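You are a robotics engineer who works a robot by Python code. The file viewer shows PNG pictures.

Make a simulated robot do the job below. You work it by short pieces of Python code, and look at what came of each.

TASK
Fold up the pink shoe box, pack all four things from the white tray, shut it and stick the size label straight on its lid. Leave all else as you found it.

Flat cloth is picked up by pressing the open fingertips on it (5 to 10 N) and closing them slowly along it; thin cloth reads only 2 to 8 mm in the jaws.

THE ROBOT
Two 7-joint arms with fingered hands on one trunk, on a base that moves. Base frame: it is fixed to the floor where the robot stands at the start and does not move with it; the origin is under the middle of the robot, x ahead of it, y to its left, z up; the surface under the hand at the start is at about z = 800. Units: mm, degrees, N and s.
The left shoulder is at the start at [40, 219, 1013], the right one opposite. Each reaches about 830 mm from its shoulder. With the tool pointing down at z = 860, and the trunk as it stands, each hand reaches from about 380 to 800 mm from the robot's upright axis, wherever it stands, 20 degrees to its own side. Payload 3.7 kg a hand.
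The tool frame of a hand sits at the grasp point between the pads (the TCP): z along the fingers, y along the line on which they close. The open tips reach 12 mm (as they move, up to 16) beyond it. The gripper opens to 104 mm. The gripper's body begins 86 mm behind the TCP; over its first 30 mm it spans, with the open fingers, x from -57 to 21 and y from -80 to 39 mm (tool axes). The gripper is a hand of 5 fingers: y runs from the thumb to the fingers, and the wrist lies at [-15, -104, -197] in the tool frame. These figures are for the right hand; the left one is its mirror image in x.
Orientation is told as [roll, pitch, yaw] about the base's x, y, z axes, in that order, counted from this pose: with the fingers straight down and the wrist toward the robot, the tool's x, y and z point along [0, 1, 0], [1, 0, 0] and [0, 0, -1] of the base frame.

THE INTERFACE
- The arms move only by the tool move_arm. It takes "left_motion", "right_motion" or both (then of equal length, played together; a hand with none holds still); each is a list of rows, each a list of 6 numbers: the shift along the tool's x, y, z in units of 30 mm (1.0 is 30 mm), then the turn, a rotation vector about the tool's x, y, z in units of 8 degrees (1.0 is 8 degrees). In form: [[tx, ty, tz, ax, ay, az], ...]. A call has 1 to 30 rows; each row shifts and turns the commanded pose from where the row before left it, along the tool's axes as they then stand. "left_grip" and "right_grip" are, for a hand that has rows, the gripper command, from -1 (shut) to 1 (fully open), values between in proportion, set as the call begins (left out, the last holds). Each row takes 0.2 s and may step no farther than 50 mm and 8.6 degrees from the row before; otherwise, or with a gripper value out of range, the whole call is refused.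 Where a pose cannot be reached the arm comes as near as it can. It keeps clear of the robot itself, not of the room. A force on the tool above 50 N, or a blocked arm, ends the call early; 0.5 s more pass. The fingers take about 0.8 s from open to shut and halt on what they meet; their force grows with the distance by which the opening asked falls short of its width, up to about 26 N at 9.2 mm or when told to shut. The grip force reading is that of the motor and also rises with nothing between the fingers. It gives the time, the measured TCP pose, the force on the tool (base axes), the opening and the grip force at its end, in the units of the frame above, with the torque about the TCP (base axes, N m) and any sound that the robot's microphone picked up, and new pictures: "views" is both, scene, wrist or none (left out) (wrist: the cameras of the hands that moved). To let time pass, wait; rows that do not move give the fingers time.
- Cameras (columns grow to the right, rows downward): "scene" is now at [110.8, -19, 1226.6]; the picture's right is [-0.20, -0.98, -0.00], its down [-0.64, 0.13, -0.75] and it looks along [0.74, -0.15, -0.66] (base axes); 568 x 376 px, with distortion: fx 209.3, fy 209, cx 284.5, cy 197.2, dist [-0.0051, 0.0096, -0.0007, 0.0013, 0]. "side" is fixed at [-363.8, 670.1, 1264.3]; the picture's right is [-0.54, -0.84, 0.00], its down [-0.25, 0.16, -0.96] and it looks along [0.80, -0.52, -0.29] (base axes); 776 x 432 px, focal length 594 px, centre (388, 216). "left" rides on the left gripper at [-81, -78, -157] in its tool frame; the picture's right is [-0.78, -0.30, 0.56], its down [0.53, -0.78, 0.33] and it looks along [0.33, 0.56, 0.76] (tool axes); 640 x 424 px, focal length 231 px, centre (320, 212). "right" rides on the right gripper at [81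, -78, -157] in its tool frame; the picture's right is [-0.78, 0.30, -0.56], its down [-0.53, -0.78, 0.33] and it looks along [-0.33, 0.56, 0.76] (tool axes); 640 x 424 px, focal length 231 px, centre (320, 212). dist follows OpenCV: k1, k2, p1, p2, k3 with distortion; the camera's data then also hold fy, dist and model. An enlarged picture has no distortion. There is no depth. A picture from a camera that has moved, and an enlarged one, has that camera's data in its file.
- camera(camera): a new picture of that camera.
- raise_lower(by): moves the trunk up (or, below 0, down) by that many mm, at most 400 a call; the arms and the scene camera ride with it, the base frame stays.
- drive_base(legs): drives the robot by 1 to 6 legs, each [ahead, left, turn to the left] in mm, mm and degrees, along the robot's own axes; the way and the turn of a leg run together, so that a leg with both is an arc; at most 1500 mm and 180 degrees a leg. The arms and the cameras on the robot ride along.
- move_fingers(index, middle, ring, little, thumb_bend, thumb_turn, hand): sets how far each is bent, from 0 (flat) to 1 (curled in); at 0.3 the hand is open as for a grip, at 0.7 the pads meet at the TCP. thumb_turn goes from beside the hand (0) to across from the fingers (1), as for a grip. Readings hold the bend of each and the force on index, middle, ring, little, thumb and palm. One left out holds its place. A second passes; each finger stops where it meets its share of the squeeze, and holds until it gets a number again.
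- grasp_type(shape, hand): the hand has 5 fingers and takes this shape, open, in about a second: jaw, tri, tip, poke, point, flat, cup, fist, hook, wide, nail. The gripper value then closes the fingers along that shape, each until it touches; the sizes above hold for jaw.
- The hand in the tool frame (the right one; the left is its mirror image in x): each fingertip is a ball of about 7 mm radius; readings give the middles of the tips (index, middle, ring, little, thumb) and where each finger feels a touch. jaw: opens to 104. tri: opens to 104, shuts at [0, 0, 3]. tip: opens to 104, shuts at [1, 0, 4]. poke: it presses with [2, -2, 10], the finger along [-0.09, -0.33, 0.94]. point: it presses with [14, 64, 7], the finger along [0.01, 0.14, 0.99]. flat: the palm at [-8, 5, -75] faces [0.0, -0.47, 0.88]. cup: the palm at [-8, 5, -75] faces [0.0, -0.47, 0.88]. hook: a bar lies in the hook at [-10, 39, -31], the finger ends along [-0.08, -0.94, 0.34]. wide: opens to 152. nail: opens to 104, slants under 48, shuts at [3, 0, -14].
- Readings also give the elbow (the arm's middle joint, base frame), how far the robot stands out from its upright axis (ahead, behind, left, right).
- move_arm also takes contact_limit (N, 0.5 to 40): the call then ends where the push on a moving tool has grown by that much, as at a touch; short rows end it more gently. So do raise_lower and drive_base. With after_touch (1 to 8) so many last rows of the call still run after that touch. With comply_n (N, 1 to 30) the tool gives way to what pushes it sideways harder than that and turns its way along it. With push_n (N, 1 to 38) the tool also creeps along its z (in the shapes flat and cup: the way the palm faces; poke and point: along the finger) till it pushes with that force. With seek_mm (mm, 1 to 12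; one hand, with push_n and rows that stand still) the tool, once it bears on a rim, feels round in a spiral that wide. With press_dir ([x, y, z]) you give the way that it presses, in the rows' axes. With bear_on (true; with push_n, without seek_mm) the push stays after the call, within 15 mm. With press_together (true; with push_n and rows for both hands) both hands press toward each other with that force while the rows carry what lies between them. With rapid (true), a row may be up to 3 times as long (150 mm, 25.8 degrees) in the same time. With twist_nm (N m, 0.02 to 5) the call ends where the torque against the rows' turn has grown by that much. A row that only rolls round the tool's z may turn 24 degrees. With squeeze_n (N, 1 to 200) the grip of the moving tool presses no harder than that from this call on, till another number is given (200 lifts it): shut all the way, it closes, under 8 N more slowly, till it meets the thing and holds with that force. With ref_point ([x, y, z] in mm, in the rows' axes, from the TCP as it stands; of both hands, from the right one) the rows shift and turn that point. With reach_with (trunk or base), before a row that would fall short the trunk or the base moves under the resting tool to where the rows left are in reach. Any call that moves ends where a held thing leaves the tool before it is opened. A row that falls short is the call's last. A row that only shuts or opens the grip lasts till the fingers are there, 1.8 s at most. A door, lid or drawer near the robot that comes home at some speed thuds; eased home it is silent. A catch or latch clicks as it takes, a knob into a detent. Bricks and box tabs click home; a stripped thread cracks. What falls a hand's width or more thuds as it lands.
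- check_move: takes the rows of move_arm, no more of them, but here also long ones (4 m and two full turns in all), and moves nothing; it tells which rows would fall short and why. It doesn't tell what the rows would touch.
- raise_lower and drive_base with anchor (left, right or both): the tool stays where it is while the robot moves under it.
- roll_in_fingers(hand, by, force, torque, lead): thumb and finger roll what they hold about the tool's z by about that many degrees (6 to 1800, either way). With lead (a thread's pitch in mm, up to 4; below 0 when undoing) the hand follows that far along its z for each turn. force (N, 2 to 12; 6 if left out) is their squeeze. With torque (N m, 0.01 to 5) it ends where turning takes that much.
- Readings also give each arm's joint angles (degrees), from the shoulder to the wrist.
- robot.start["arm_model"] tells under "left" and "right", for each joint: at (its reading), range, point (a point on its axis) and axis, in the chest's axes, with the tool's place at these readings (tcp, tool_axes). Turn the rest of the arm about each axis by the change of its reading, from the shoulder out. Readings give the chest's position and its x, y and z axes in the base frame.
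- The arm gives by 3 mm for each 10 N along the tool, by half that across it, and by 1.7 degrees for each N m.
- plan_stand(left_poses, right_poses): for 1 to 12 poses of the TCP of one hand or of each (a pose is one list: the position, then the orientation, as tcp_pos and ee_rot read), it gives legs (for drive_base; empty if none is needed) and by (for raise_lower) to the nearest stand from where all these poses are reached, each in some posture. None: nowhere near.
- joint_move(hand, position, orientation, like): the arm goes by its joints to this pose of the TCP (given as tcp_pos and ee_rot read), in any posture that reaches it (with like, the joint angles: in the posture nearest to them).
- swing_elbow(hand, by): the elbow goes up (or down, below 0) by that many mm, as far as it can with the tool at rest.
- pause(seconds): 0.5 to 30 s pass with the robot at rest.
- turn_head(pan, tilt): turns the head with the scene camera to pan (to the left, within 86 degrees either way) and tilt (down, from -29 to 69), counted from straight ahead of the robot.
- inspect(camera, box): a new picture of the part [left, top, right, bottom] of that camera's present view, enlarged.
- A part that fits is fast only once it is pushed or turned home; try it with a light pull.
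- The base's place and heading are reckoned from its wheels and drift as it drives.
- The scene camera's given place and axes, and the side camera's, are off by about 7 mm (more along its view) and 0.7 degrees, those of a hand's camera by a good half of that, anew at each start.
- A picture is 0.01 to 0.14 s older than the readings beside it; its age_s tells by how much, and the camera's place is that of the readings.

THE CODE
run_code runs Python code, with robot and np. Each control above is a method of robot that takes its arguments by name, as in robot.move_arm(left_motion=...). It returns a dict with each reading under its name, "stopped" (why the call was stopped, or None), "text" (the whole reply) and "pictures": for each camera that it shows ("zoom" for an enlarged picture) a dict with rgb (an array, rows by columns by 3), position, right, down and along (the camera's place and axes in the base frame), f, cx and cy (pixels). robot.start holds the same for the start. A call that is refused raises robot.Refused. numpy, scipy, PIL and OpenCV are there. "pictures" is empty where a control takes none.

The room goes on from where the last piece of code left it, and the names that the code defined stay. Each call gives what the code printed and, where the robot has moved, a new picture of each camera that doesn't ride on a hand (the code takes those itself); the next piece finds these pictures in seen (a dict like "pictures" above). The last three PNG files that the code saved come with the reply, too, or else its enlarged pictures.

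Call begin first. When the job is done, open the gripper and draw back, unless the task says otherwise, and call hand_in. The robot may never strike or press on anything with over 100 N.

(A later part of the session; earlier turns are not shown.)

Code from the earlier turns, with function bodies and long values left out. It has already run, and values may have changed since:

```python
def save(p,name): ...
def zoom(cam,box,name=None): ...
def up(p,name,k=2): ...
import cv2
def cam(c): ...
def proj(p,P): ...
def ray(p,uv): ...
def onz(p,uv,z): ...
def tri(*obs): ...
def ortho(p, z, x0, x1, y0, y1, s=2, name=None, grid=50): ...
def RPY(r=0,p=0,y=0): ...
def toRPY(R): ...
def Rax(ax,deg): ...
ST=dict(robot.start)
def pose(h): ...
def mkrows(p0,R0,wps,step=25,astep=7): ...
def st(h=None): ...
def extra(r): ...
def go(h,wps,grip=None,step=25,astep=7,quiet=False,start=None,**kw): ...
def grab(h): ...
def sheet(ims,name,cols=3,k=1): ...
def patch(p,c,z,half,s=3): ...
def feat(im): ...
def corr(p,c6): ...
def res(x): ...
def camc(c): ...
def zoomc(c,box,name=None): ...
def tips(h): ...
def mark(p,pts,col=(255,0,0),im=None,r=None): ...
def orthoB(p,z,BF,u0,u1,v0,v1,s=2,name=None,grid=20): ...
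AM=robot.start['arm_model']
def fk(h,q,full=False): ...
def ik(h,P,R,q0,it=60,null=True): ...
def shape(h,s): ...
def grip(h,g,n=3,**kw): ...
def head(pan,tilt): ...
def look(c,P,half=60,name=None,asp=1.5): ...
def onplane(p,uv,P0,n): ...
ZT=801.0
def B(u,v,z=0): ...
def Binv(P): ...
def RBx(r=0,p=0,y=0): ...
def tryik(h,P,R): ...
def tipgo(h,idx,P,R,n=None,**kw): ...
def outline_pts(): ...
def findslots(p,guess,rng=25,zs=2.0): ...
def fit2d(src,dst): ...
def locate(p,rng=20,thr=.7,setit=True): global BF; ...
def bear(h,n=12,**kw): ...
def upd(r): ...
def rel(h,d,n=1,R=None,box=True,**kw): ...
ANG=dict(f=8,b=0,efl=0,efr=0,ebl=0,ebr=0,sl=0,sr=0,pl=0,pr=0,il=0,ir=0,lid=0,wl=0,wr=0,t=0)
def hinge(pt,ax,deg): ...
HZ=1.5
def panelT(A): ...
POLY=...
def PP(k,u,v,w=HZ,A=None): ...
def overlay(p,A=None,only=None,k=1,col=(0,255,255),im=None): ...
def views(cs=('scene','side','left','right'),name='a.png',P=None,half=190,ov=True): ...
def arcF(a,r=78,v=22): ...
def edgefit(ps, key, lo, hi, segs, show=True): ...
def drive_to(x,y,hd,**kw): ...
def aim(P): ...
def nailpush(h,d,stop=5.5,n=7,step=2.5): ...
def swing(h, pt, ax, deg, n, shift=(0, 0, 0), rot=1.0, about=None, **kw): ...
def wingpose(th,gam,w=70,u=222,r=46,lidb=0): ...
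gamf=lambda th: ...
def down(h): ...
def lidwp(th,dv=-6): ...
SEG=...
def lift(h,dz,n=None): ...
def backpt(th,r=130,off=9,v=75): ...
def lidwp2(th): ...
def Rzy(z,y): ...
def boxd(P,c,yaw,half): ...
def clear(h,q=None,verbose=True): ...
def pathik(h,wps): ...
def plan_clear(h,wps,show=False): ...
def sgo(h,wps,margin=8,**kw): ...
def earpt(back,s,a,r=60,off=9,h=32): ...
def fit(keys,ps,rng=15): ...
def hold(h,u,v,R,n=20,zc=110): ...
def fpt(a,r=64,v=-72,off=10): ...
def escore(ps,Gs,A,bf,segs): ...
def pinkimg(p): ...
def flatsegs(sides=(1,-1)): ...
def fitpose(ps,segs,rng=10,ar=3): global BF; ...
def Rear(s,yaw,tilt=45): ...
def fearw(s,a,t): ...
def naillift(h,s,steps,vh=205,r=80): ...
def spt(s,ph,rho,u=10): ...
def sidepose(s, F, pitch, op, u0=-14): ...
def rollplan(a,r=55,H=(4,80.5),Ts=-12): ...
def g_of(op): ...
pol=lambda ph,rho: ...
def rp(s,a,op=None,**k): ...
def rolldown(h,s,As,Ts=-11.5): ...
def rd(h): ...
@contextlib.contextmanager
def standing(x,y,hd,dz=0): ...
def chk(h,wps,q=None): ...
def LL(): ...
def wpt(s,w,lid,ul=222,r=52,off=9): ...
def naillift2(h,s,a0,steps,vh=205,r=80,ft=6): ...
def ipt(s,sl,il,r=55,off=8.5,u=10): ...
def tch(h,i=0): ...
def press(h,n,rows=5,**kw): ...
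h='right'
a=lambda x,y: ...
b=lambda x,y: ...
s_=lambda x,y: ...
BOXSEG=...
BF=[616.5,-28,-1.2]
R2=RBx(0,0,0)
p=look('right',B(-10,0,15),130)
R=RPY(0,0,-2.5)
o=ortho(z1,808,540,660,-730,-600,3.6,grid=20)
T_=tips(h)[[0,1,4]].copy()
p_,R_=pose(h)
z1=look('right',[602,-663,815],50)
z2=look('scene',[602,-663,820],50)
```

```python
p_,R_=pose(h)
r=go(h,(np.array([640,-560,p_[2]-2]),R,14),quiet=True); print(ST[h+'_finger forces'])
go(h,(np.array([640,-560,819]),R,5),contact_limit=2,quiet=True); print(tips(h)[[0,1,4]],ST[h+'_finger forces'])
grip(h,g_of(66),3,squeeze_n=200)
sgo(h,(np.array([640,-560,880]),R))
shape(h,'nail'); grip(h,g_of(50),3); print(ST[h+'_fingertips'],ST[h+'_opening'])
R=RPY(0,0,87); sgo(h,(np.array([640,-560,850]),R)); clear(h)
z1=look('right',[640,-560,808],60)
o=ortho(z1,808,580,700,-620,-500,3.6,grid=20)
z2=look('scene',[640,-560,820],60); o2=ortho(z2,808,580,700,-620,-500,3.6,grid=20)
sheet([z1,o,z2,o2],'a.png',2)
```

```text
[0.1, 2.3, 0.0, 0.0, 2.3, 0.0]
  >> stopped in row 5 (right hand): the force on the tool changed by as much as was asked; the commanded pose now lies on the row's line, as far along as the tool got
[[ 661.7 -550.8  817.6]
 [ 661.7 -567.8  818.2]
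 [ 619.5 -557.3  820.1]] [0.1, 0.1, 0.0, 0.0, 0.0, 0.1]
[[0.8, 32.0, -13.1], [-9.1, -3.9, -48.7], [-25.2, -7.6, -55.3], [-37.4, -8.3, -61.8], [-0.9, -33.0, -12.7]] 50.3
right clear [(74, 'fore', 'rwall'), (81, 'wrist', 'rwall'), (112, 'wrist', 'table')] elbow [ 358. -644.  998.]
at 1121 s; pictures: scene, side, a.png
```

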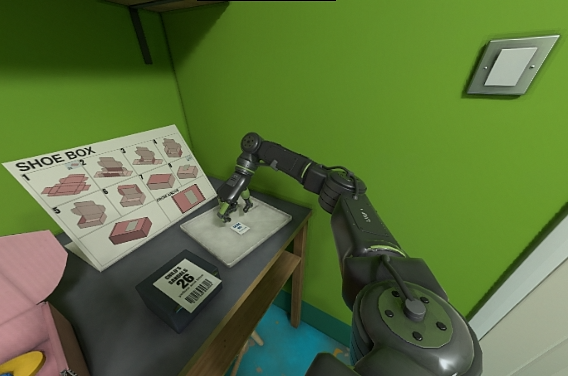

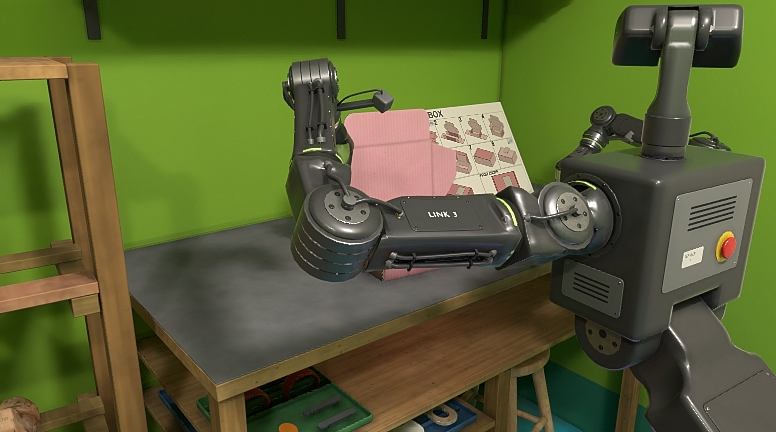

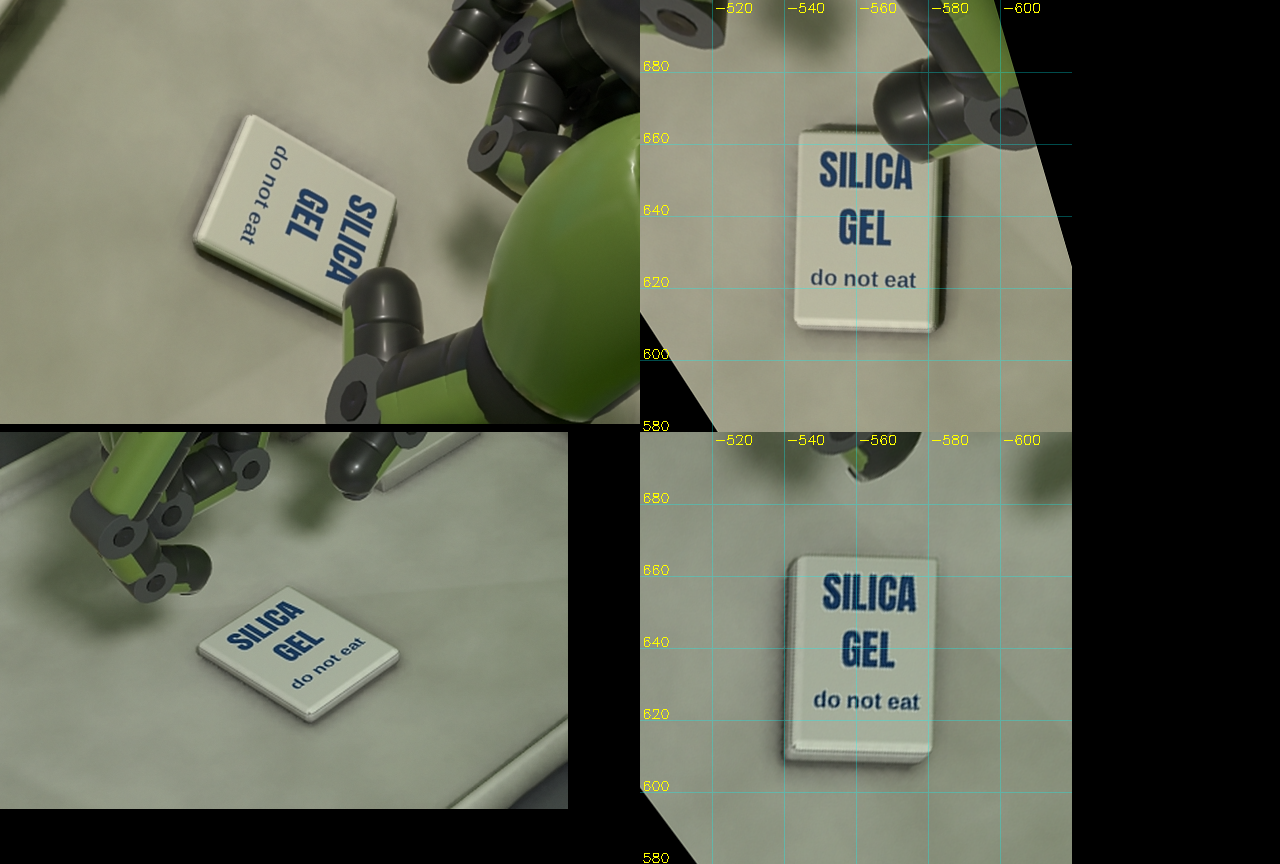

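```python
R=RPY(0,0,88.5); grip(h,g_of(48),2)
go(h,[(np.array([637,-562,815.]),R,3),(np.array([637,-562,801]),R,5)],contact_limit=2,quiet=True); print(tips(h)[[0,4]],ST[h+'_force'],ST[h+'_finger forces'])
r=upd(robot.move_arm(right_motion=[[0]*6]*5,push_n=3)); extra(r); print(tips(h)[[0,4]],ST[h+'_force'],ST[h+'_finger forces'],ST[h+'_touch'])
grip(h,-1,6,squeeze_n=5,push_n=3); print(tips(h)[[0,4]],ST[h+'_opening'],ST[h+'_force'],ST[h+'_finger forces'],ST[h+'_touch'])
r=upd(robot.move_arm(right_motion=[[0,0,-8/30,0,0,0]]*4)); extra(r); print(tips(h)[[0,4]],ST[h+'_opening'],ST[h+'_force'],ST[h+'_finger forces'],ST[h+'_touch'])
z1=look('right',[637,-562,830],50); z2=look('scene',[637,-562,830],50)
sheet([z1,z2],'a.png',2,k=1.4)
```

```text
[[ 635.6 -531.9  812.8]
 [ 634.7 -594.9  814.6]] [-0.1, -0.4, 0.7] [0.0, 0.1, 0.0, 0.0, 0.0, 0.1]
[[ 636.9 -531.7  813. ]
 [ 635.1 -595.1  813.2]] [0.0, 0.3, 4.2] [1.3, 0.0, 0.0, 0.0, 2.3, 0.0] [[4.2, 27.9, -6.2], None, None, None, [-2.9, -26.7, -5.8]]
[[ 636.6 -539.1  811.4]
 [ 634.1 -587.7  812.6]] 34.0 [1.4, 0.6, 4.2] [6.4, 0.0, 0.0, 0.0, 5.3, 0.1] [[1.3, 18.6, -11.1], None, None, None, [-0.1, -20.2, -10.7]]
[[ 636.3 -539.5  840.7]
 [ 634.9 -586.8  841.4]] 32.9 [-0.2, 0.1, 0.0] [3.8, 0.0, 0.0, 0.0, 4.2, 0.1] [[0.4, 19.3, -10.7], None, None, None, [0.0, -19.4, -9.4]]
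at 1130 s; pictures: scene, side, a.png
```

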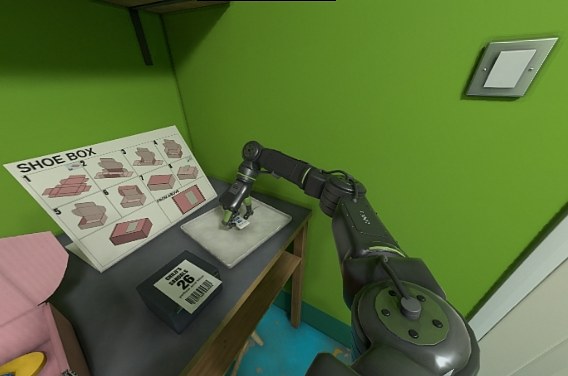

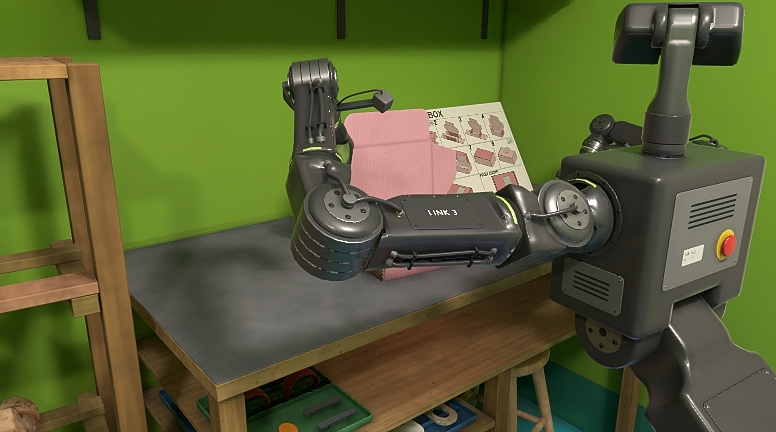

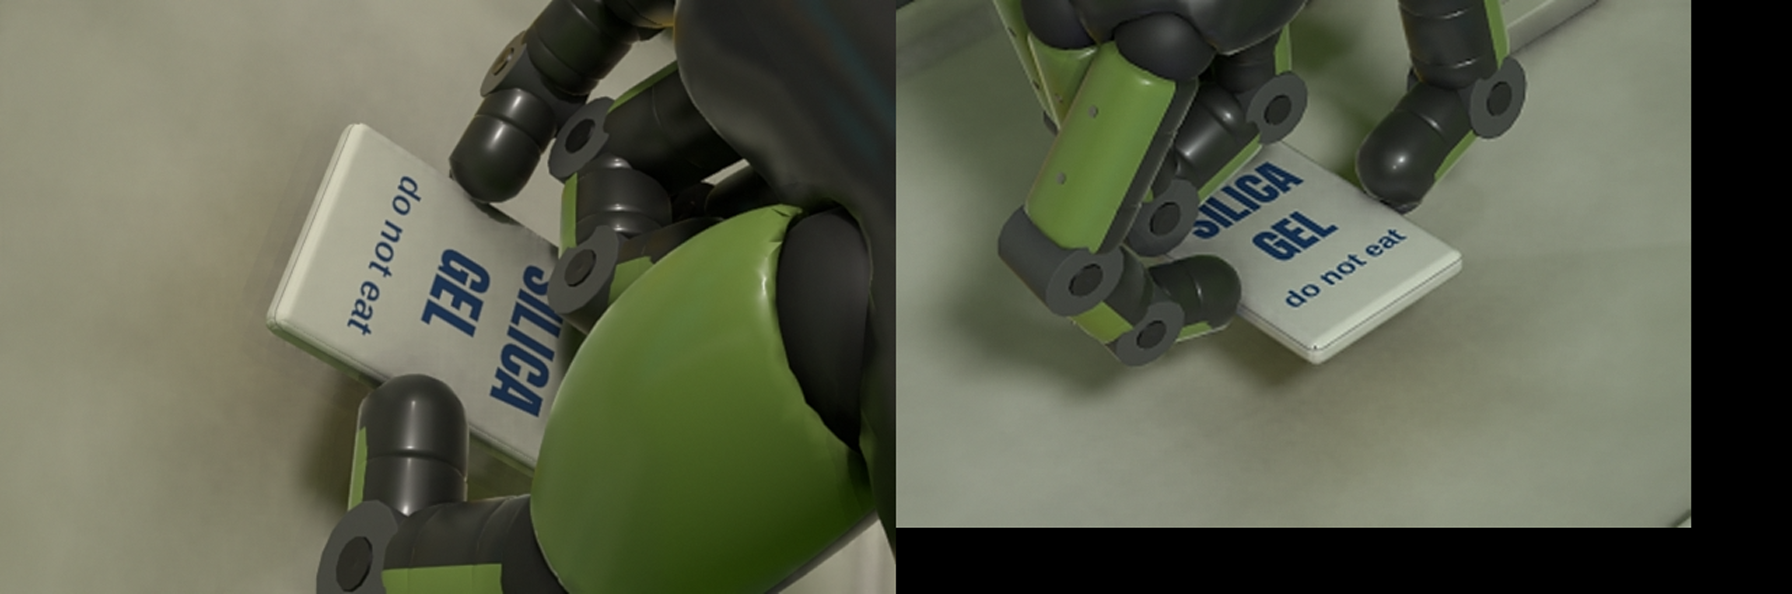

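```python
r=upd(robot.pause(seconds=3)); extra(r); print(ST[h+'_opening'],ST[h+'_finger forces'],ST[h+'_touch'])
assert ST[h+'_opening']>30
R2=RBx(0,0,0)
r=sgo(h,[(np.array([630,-520,915.]),R),(np.array([600,-300,920.]),RPY(0,0,40)),(B(0,0,118),R2),(B(3,54,115),R2)],step=15,astep=4); print(ST[h+'_opening'],ST[h+'_finger forces'])
aim(B(0,30,40))
if not r['stopped']:
    sgo(h,(B(3,54,35),R2),contact_limit=2.5)
    go(h,(B(3,54,10),R2,10),contact_limit=2,quiet=True); print(Binv(tips(h))[[0,4]],ST[h+'_force'],ST[h+'_finger forces'])
z1=look('right',B(0,40,15),80); z2=look('left',B(0,40,25),80)
sheet([z1,z2],'a.png',2,k=1.4)
```

```text
32.8 [4.0, 0.0, 0.0, 0.0, 4.2, 0.0] [[-0.2, 18.7, -9.3], None, None, None, [-0.7, -19.2, -8.9]]
32.8 [3.9, 0.1, 0.1, 0.1, 4.2, 0.0]
  >> stopped in row 10 (right hand): the force on the tool changed by as much as was asked; the commanded pose now lies on the row's line, as far along as the tool got
[[ 25.8  57.7  23.6]
 [-21.8  57.4  25.5]] [-0.9, -0.1, 0.8] [5.6, 0.1, 0.0, 0.0, 5.6, 0.0]
at 1152 s; pictures: scene, side, a.png
```

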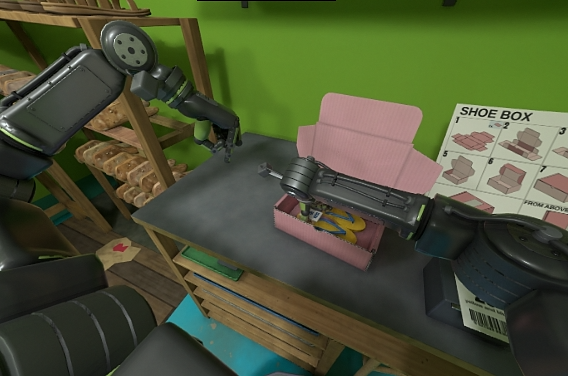

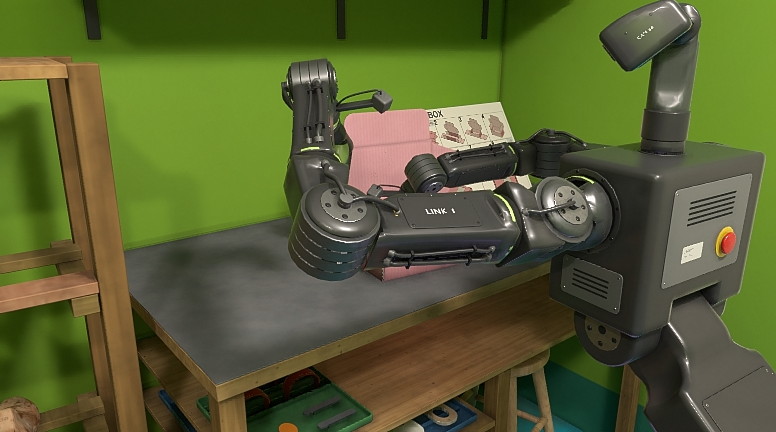

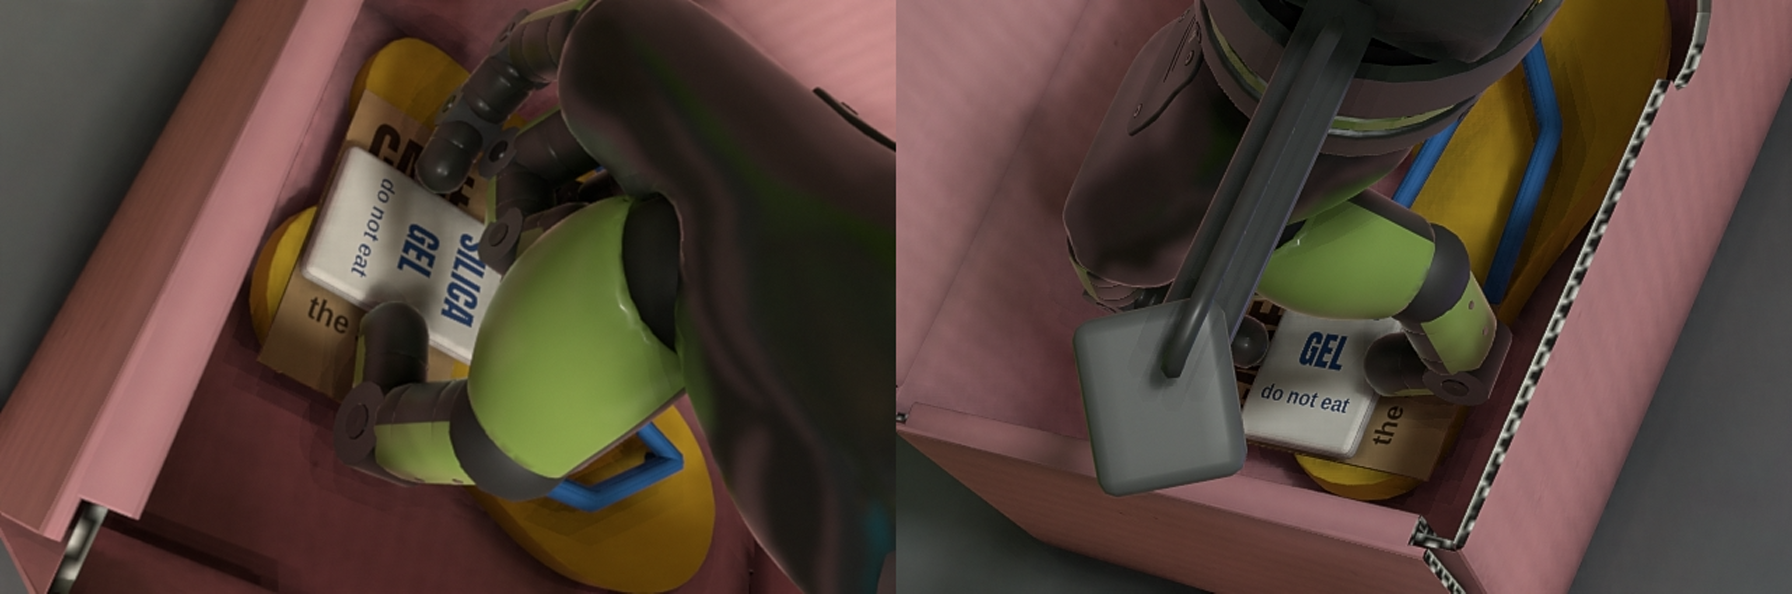

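```python
p_,R_=pose(h); go(h,(p_+[0,0,2],R_,2),quiet=True)
grip(h,g_of(48),3,squeeze_n=200)
go(h,[(B(2,55,50),R2,5),(B(-5,50,120),R2)],quiet=True)
sgo(h,(B(-50,-100,150),RBx(0,0,30)))
p=look('right',B(-10,0,15),130); z2=look('scene',B(0,0,30),110)
aim([660,-580,810]); z3=look('scene',[660,-580,810],130); aim([900,-440,950]); z4=look('scene',[890,-440,940],170)
sheet([orthoB(p,ZT+14,BF,-90,90,-130,130,3.4),cv2.resize(z2['rgb'],None,fx=1.5,fy=1.5),cv2.resize(z3['rgb'],None,fx=1.5,fy=1.5),cv2.resize(z4['rgb'],None,fx=1.5,fy=1.5)],'a.png',2)
```

```text
at 1161 s; pictures: scene, side, a.png
```

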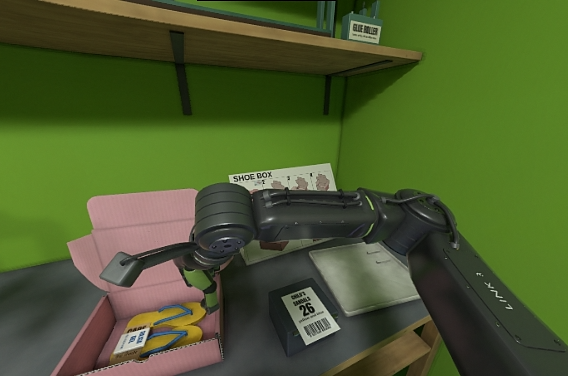

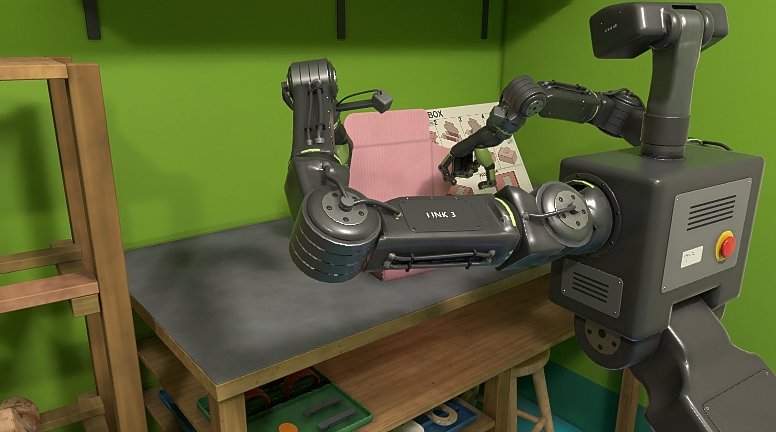

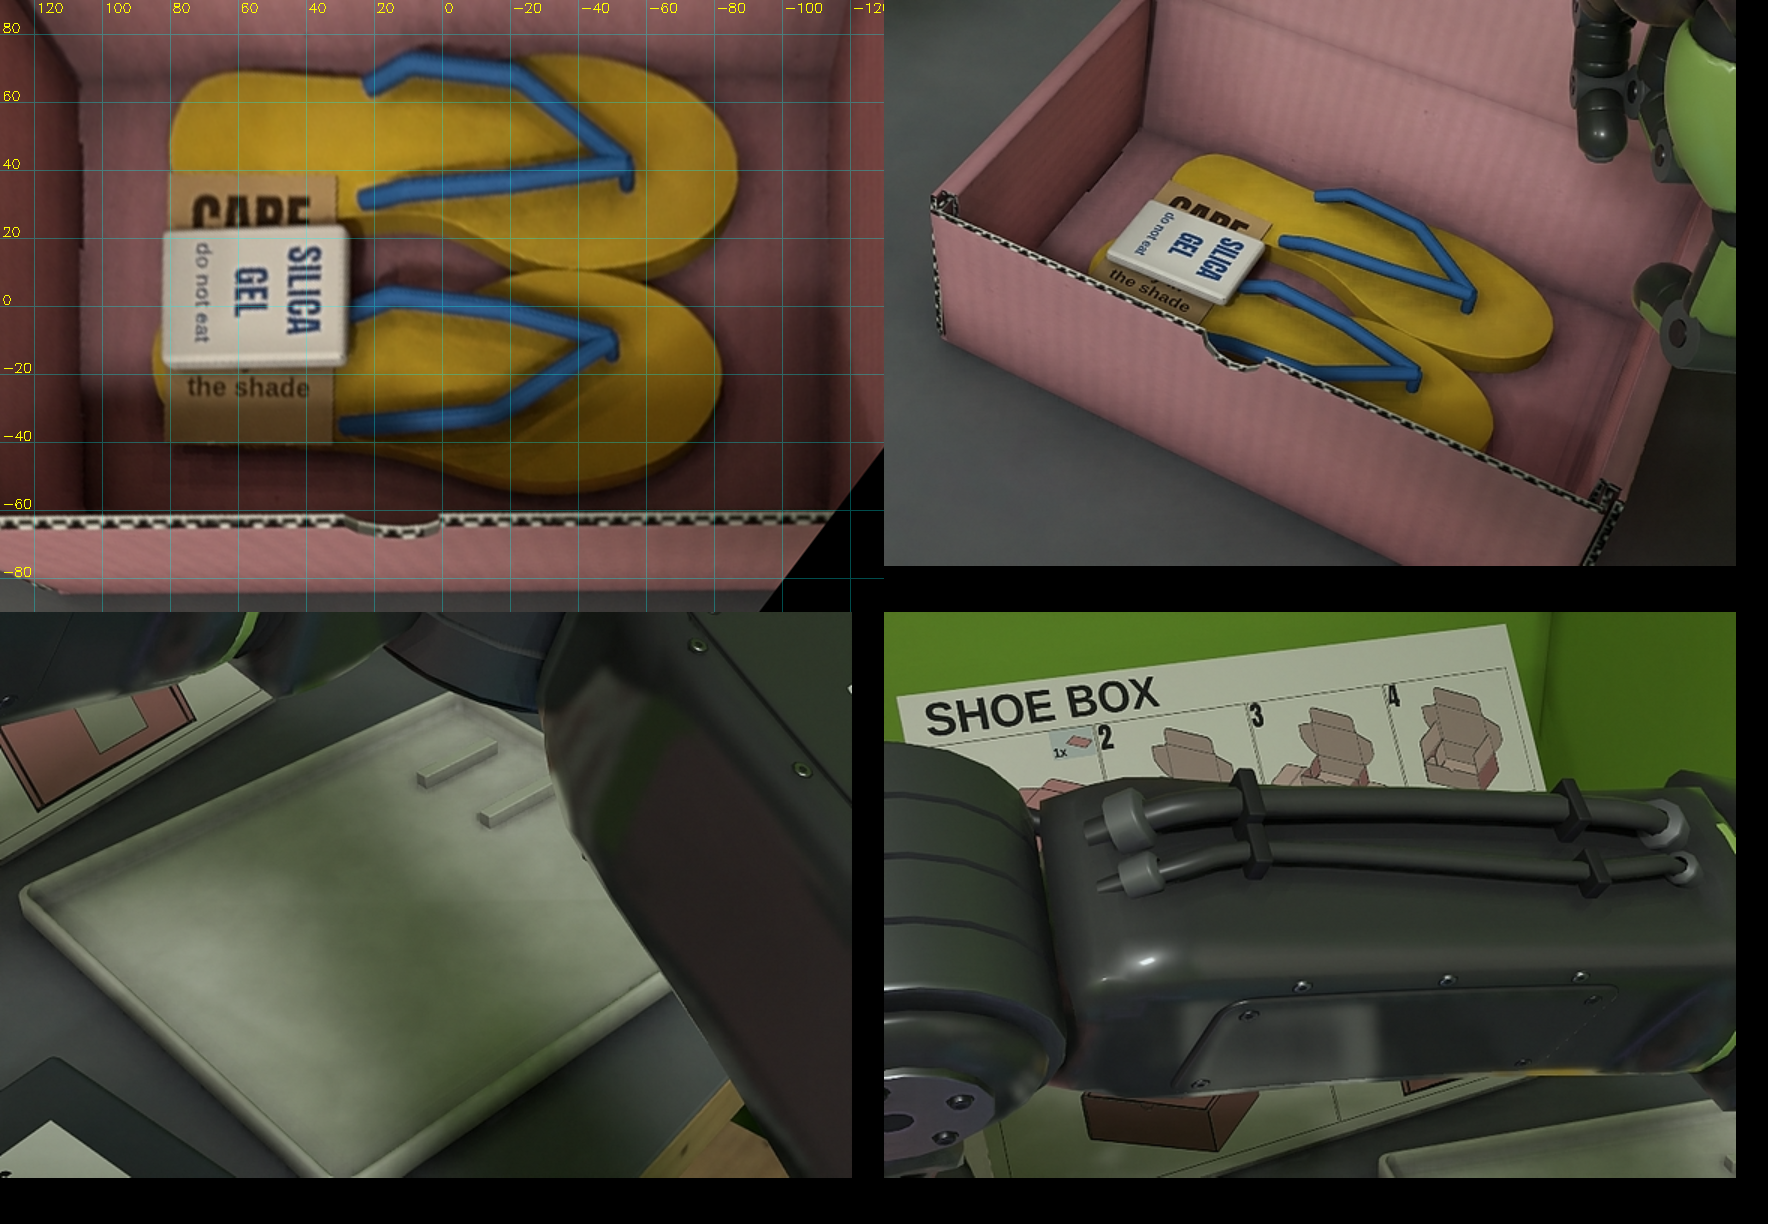

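```python
shape('right','jaw'); shape('left','jaw')
sgo('right',(np.array([540,-330,990.]),RPY(0,0,40)))
sgo('left',(np.array([560,90,990.]),RPY(0,0,-40)))
drive_to(115,-35,-2); clear('left'); clear('right'); st()
aim(B(20,0,110))
ps=[look('scene',B(20,0,110),200),camc('left'),camc('right')]
BF=[617,-32,-1.5]
fitpose(ps,BOXSEG,rng=8,ar=2.5); fitpose(ps,BOXSEG,rng=3,ar=1)
SEG['t']=[('t',((385,-95),(385,95))),('t',((315,109),(370,109))),('t',((315,-109),(370,-109)))]
views(P=B(20,0,120),half=200)
```

```text
base [115.9, -32.3, -2.2] out [502.0, 419.0, 582.0, 555.0]
left clear [(191, 'fore', 'shelf'), (198, 'fore', 'rack'), (198, 'wrist', 'shelf')] elbow [ 264.  471. 1103.]
right clear [(182, 'wrist', 'disp'), (216, 'fore', 'disp'), (224, 'upper', 'disp')] elbow [ 306. -524. 1055.]
L [543.2 202.2 990.5] [  0.    0.  -42.4] F [-0.4 -0.5  0.4] op 96.6 ff [0.  0.  0.1 0.  0.1 0. ] J [ 137   69 -111  112  112  -68    3]
R [ 507.2 -217.3  987.8] [-0.1 -0.2 38.2] F [0.  0.7 0.4] op 101.7 ff [0.  0.  0.  0.  0.  0.1] J [100  60 -66 121  97 -82  25]
BF [619.7 -30.7  -1.6] was [617.  -32.   -1.5] 666 877
BF [619.7 -30.4  -1.6] was [619.7 -30.7  -1.6] 877 877
at 1173 s; pictures: scene, side, a.png
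```

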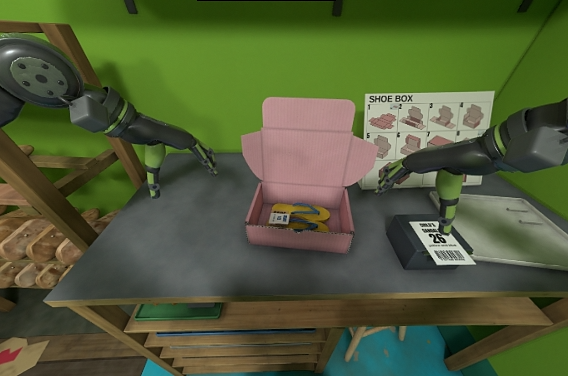

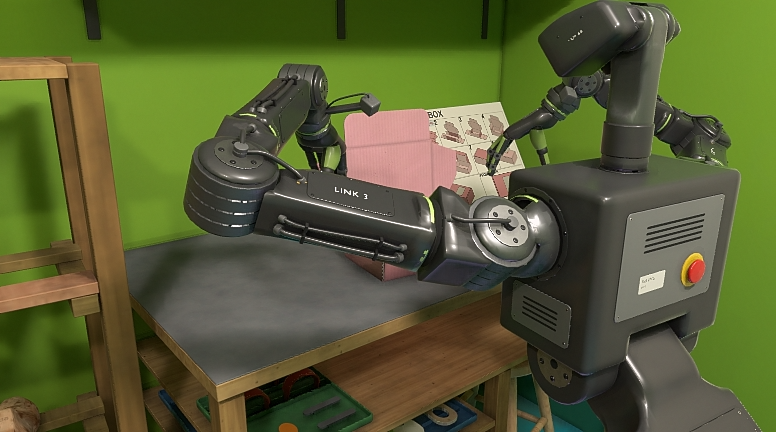

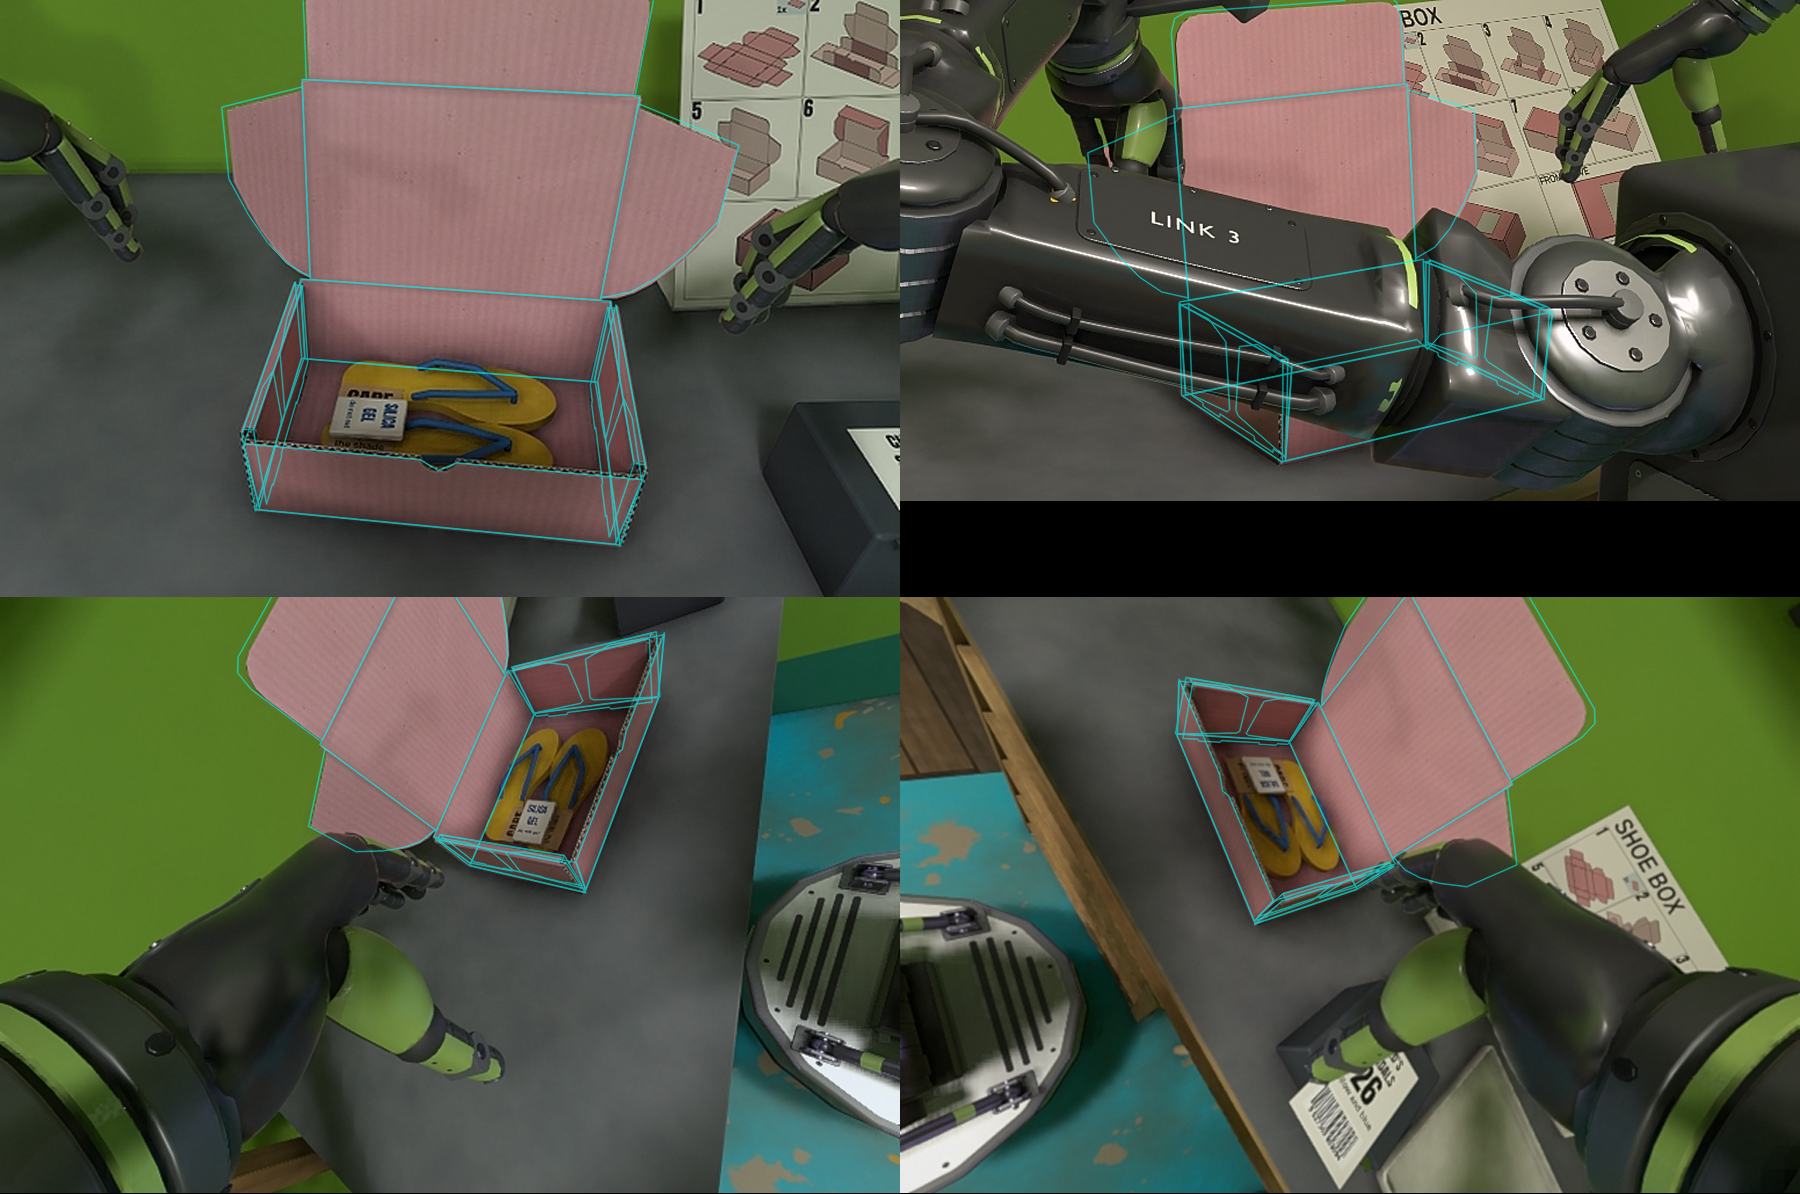

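```python
def flappose(lam,th,lead,r=52,v=-10,b=85):
    A=dict(ANG); A.update(b=b,lid=lam+90-b,t=th); R=RBx(0,-(lam+th+lead),0)
    return PP('t',311+r,v,HZ,A)-R@np.array([0,0,3.]),R
FP=[(-7,0,10),(-7,12,22),(-9,25,22),(-12,40,20),(-15,55,18),(-18,70,14),(-21,85,8),(-24,100,0),(-27,115,-10),(-30,126,-18),(-30,136,-26)]
print(AM['right']['range'])
P0,R0=flappose(*FP[0]); 
pathik('right',[(B(0,-60,300),RBx(0,-10,10)),(P0+[0,0,40],R0)]+[flappose(*x) for x in FP])
```

```text
[[-66.0, 170.0], [-23.0, 147.0], [-147.0, 147.0], [2.0, 144.0], [-164.0, 164.0], [-115.0, 115.0], [-172.0, 172.0]]
[116.  24. -74.  93.  75. -91.  58.] 0.0 0.0 elb [ 405. -378. 1151.] wr [-132.  -99.  476.] cam [-117.    2.  441.] (148, 'wrist', 'shelf')
[120.  -5. -78.  35.  74. -89.  38.] 0.0 0.0 elb [ 418. -217. 1174.] wr [ -4. -25. 518.] cam [ 25.  71. 479.] (25, 'fore', 'shelf')
[115.   0. -80.  47.  73. -87.  46.] 0.0 0.0 elb [ 431. -246. 1154.] wr [ -4. -25. 478.] cam [ 25.  71. 439.] (63, 'fore', 'shelf')
[115.  13. -86.  83.  53. -80.  72.] 0.0 0.0 elb [ 427. -317. 1149.] wr [-84. -25. 415.] cam [-42.  71. 391.] (155, 'fore', 'shelf')
[115.  16. -90.  94.  40. -80.  82.] 0.0 0.0 elb [ 425. -332. 1144.] wr [-110.  -25.  375.] cam [-64.  71. 359.] (189, 'wrist', 'shelf')
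[113.  17. -95. 101.  27. -82.  91.] 0.0 0.0 elb [ 427. -338. 1135.] wr [-125.  -25.  332.] cam [-78.  71. 325.] (200, 'upper', 'disp')
[ 111.   17. -100.  105.   13.  -86.   99.] 0.0 0.0 elb [ 432. -338. 1122.] wr [-133.  -25.  285.] cam [-85.  71. 286.] (186, 'fore', 'disp')
[ 108.   16. -105.  106.    1.  -89.  104.] 0.0 0.0 elb [ 438. -334. 1108.] wr [-133.  -25.  244.] cam [-85.  71. 252.] (163, 'fore', 'disp')
[ 106.   15. -109.  106.   -8.  -92.  108.] 0.0 0.0 elb [ 444. -329. 1094.] wr [-128.  -25.  208.] cam [-82.  71. 221.] (142, 'fore', 'disp')
[ 104.   14. -112.  104.  -14.  -94.  111.] 0.0 0.0 elb [ 448. -323. 1081.] wr [-122.  -25.  180.] cam [-76.  71. 195.] (124, 'fore', 'disp')
[ 102.   13. -114.  102.  -18.  -95.  113.] 0.0 0.0 elb [ 452. -318. 1070.] wr [-114.  -25.  158.] cam [-69.  71. 175.] (103, 'fore', 'table')
[ 100.   12. -115.  100.  -19.  -94.  114.] 0.0 0.0 elb [ 453. -316. 1062.] wr [-106.  -25.  147.] cam [-62.  71. 164.] (92, 'fore', 'table')
[  99.   12. -116.   98.  -22.  -95.  116.] 0.0 0.0 elb [ 455. -312. 1054.] wr [-103.  -25.  130.] cam [-58.  71. 149.] (75, 'fore', 'table')
at 1173 s; pictures: none, as the robot has not moved
```

```python
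h='left'; R=RBx(0,0,-90)
sgo(h,[(B(12,120,140),R),(B(12,120,52),R)],grip=g_of(40),contact_limit=4)
grip(h,-1,4,squeeze_n=18); rd(h)
h='right'; FV=-25
P0,R0=flappose(-7,0,22,v=FV)
sgo(h,[(B(0,-70,290),RBx(0,-15,10)),(P0+[-25,0,42],R0),(P0+[0,0,34],R0)],grip=g_of(44)); clear(h)
r=sgo(h,(P0,R0),contact_limit=3); clear(h); st(h)
views(P=B(90,0,250),half=110)
```

```text
4.0 [ 20.9 111.3  48.9] [ 10.2 130.6  49.4] [-0.4, 0.7, 0.3] [9.1, 3.3, 2.7, 1.1, 16.9, 0.0]
right clear [(74, 'fore', 'shelf'), (81, 'wrist', 'shelf'), (111, 'cam', 'shelf')] elbow [ 428. -288. 1160.]
right clear [(104, 'fore', 'shelf'), (111, 'wrist', 'shelf'), (147, 'cam', 'shelf')] elbow [ 435. -302. 1141.]
R [ 729.7  -58.5 1086. ] [  0.1 -15.1  -1.6] F [-0.8  0.7  0. ] op 43.1 ff [0.  0.1 0.1 0.  0.  0. ] J [113  10 -79  70  62 -84  58]
at 1194 s; pictures: scene, side, a.png
```

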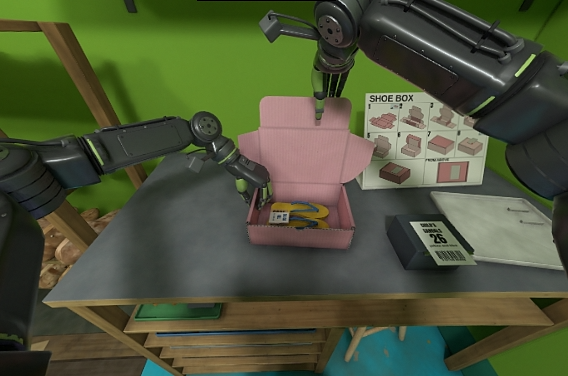

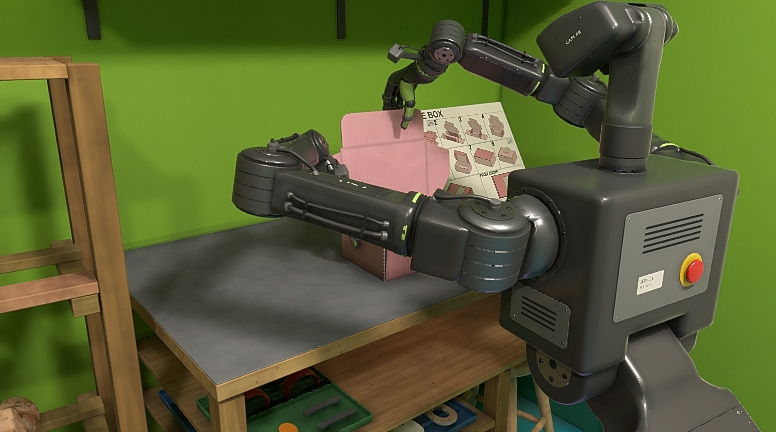

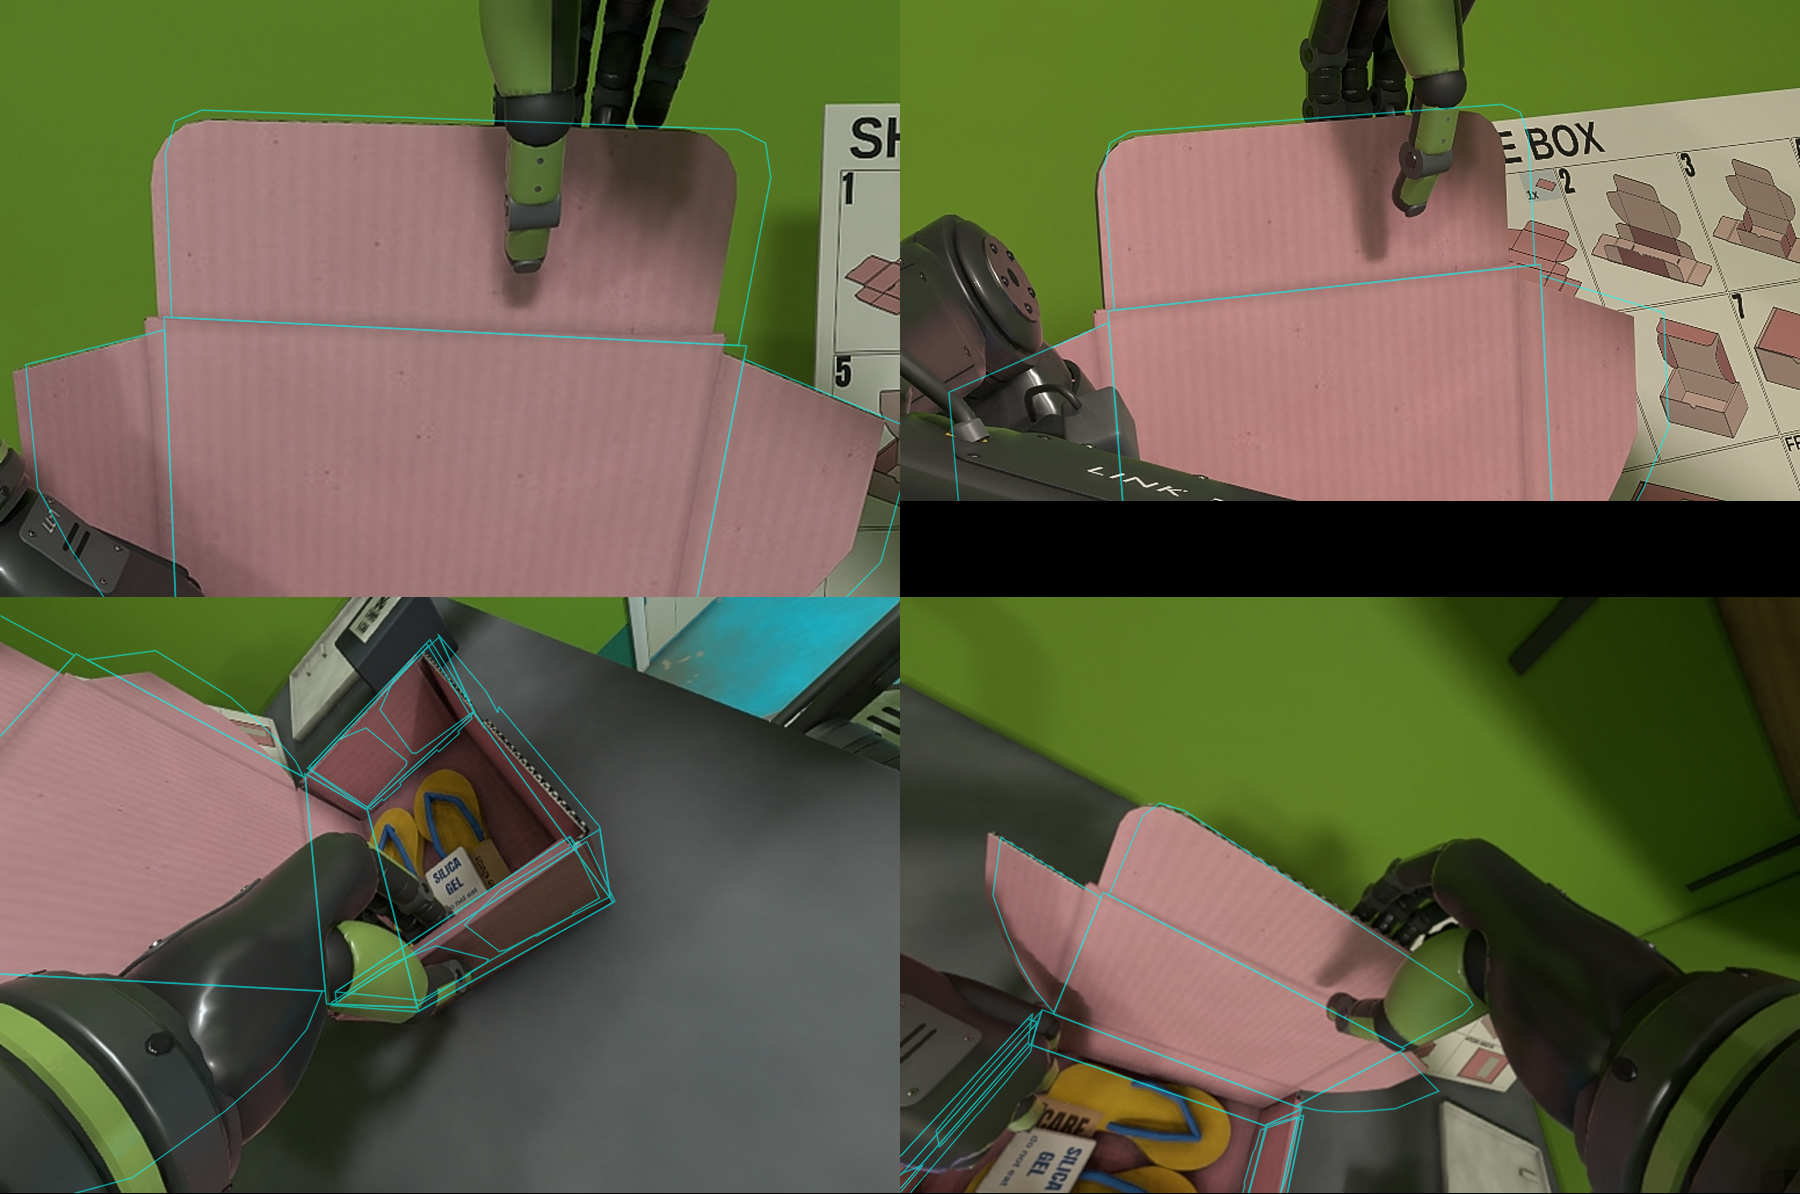

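```python
POLY['t']=[(311,-109),(311,109),(364,109),(376,105),(381,93),(381,-93),(376,-105),(364,-109)]
SEG['t']=[('t',((381,-90),(381,90))),('t',((315,109),(364,109))),('t',((315,-109),(364,-109)))]
ps=[look('scene',B(20,0,110),200),camc('left'),camc('right')]
BF=[625,-28,1.2]; fitpose(ps,BOXSEG+SEG['t']+SEG['wr'],rng=6,ar=2.5)
P0,R0=flappose(-7,0,22,v=FV); go(h,(P0,R0,3),quiet=True)
grip(h,-1,5,squeeze_n=200); print(ST[h+'_opening'],ST[h+'_force'],ST[h+'_finger forces'])
for x in FP[1:5]:
    r=sgo(h,flappose(*x,v=FV)+(5,),contact_limit=14); print(x,Binv(pose(h)[0]),ST[h+'_opening'],ST[h+'_force'],ST[h+'_finger forces'],ST['left_force'])
    if r['stopped']: break
ANG.update(lid=x[0]+5,t=x[1])
views(P=B(70,0,200),half=150)
```

```text
BF [626.6 -28.8   1.3] was [625.  -28.    1.2] 903 975
0.0 [-0.4, -0.6, -0.6] [14.2, 5.3, 3.3, 4.0, 27.6, 0.0]
(-7, 12, 22) [ 99.3 -25.5 286.3] 0.0 [-1.0, 1.1, -0.6] [11.6, 5.6, 4.3, 5.3, 28.2, 0.1] [1.2, -0.8, 1.6]
(-9, 25, 22) [ 91.4 -23.6 286.4] 0.0 [-1.0, -2.5, 0.1] [12.4, 5.4, 4.6, 7.8, 30.6, 0.0] [1.3, 0.7, 1.4]
(-12, 40, 20) [ 91.2 -24.8 279.2] 0.0 [-2.2, -0.9, 4.1] [8.8, 5.4, 4.1, 9.9, 27.9, 0.0] [2.4, -0.2, 0.3]
(-15, 55, 18) [ 88.8 -24.6 270.1] 0.0 [-1.3, 0.8, 4.8] [10.9, 6.0, 3.9, 6.7, 25.7, 0.0] [1.2, -1.0, 1.1]
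at 1204 s; pictures: scene, side, a.png
```

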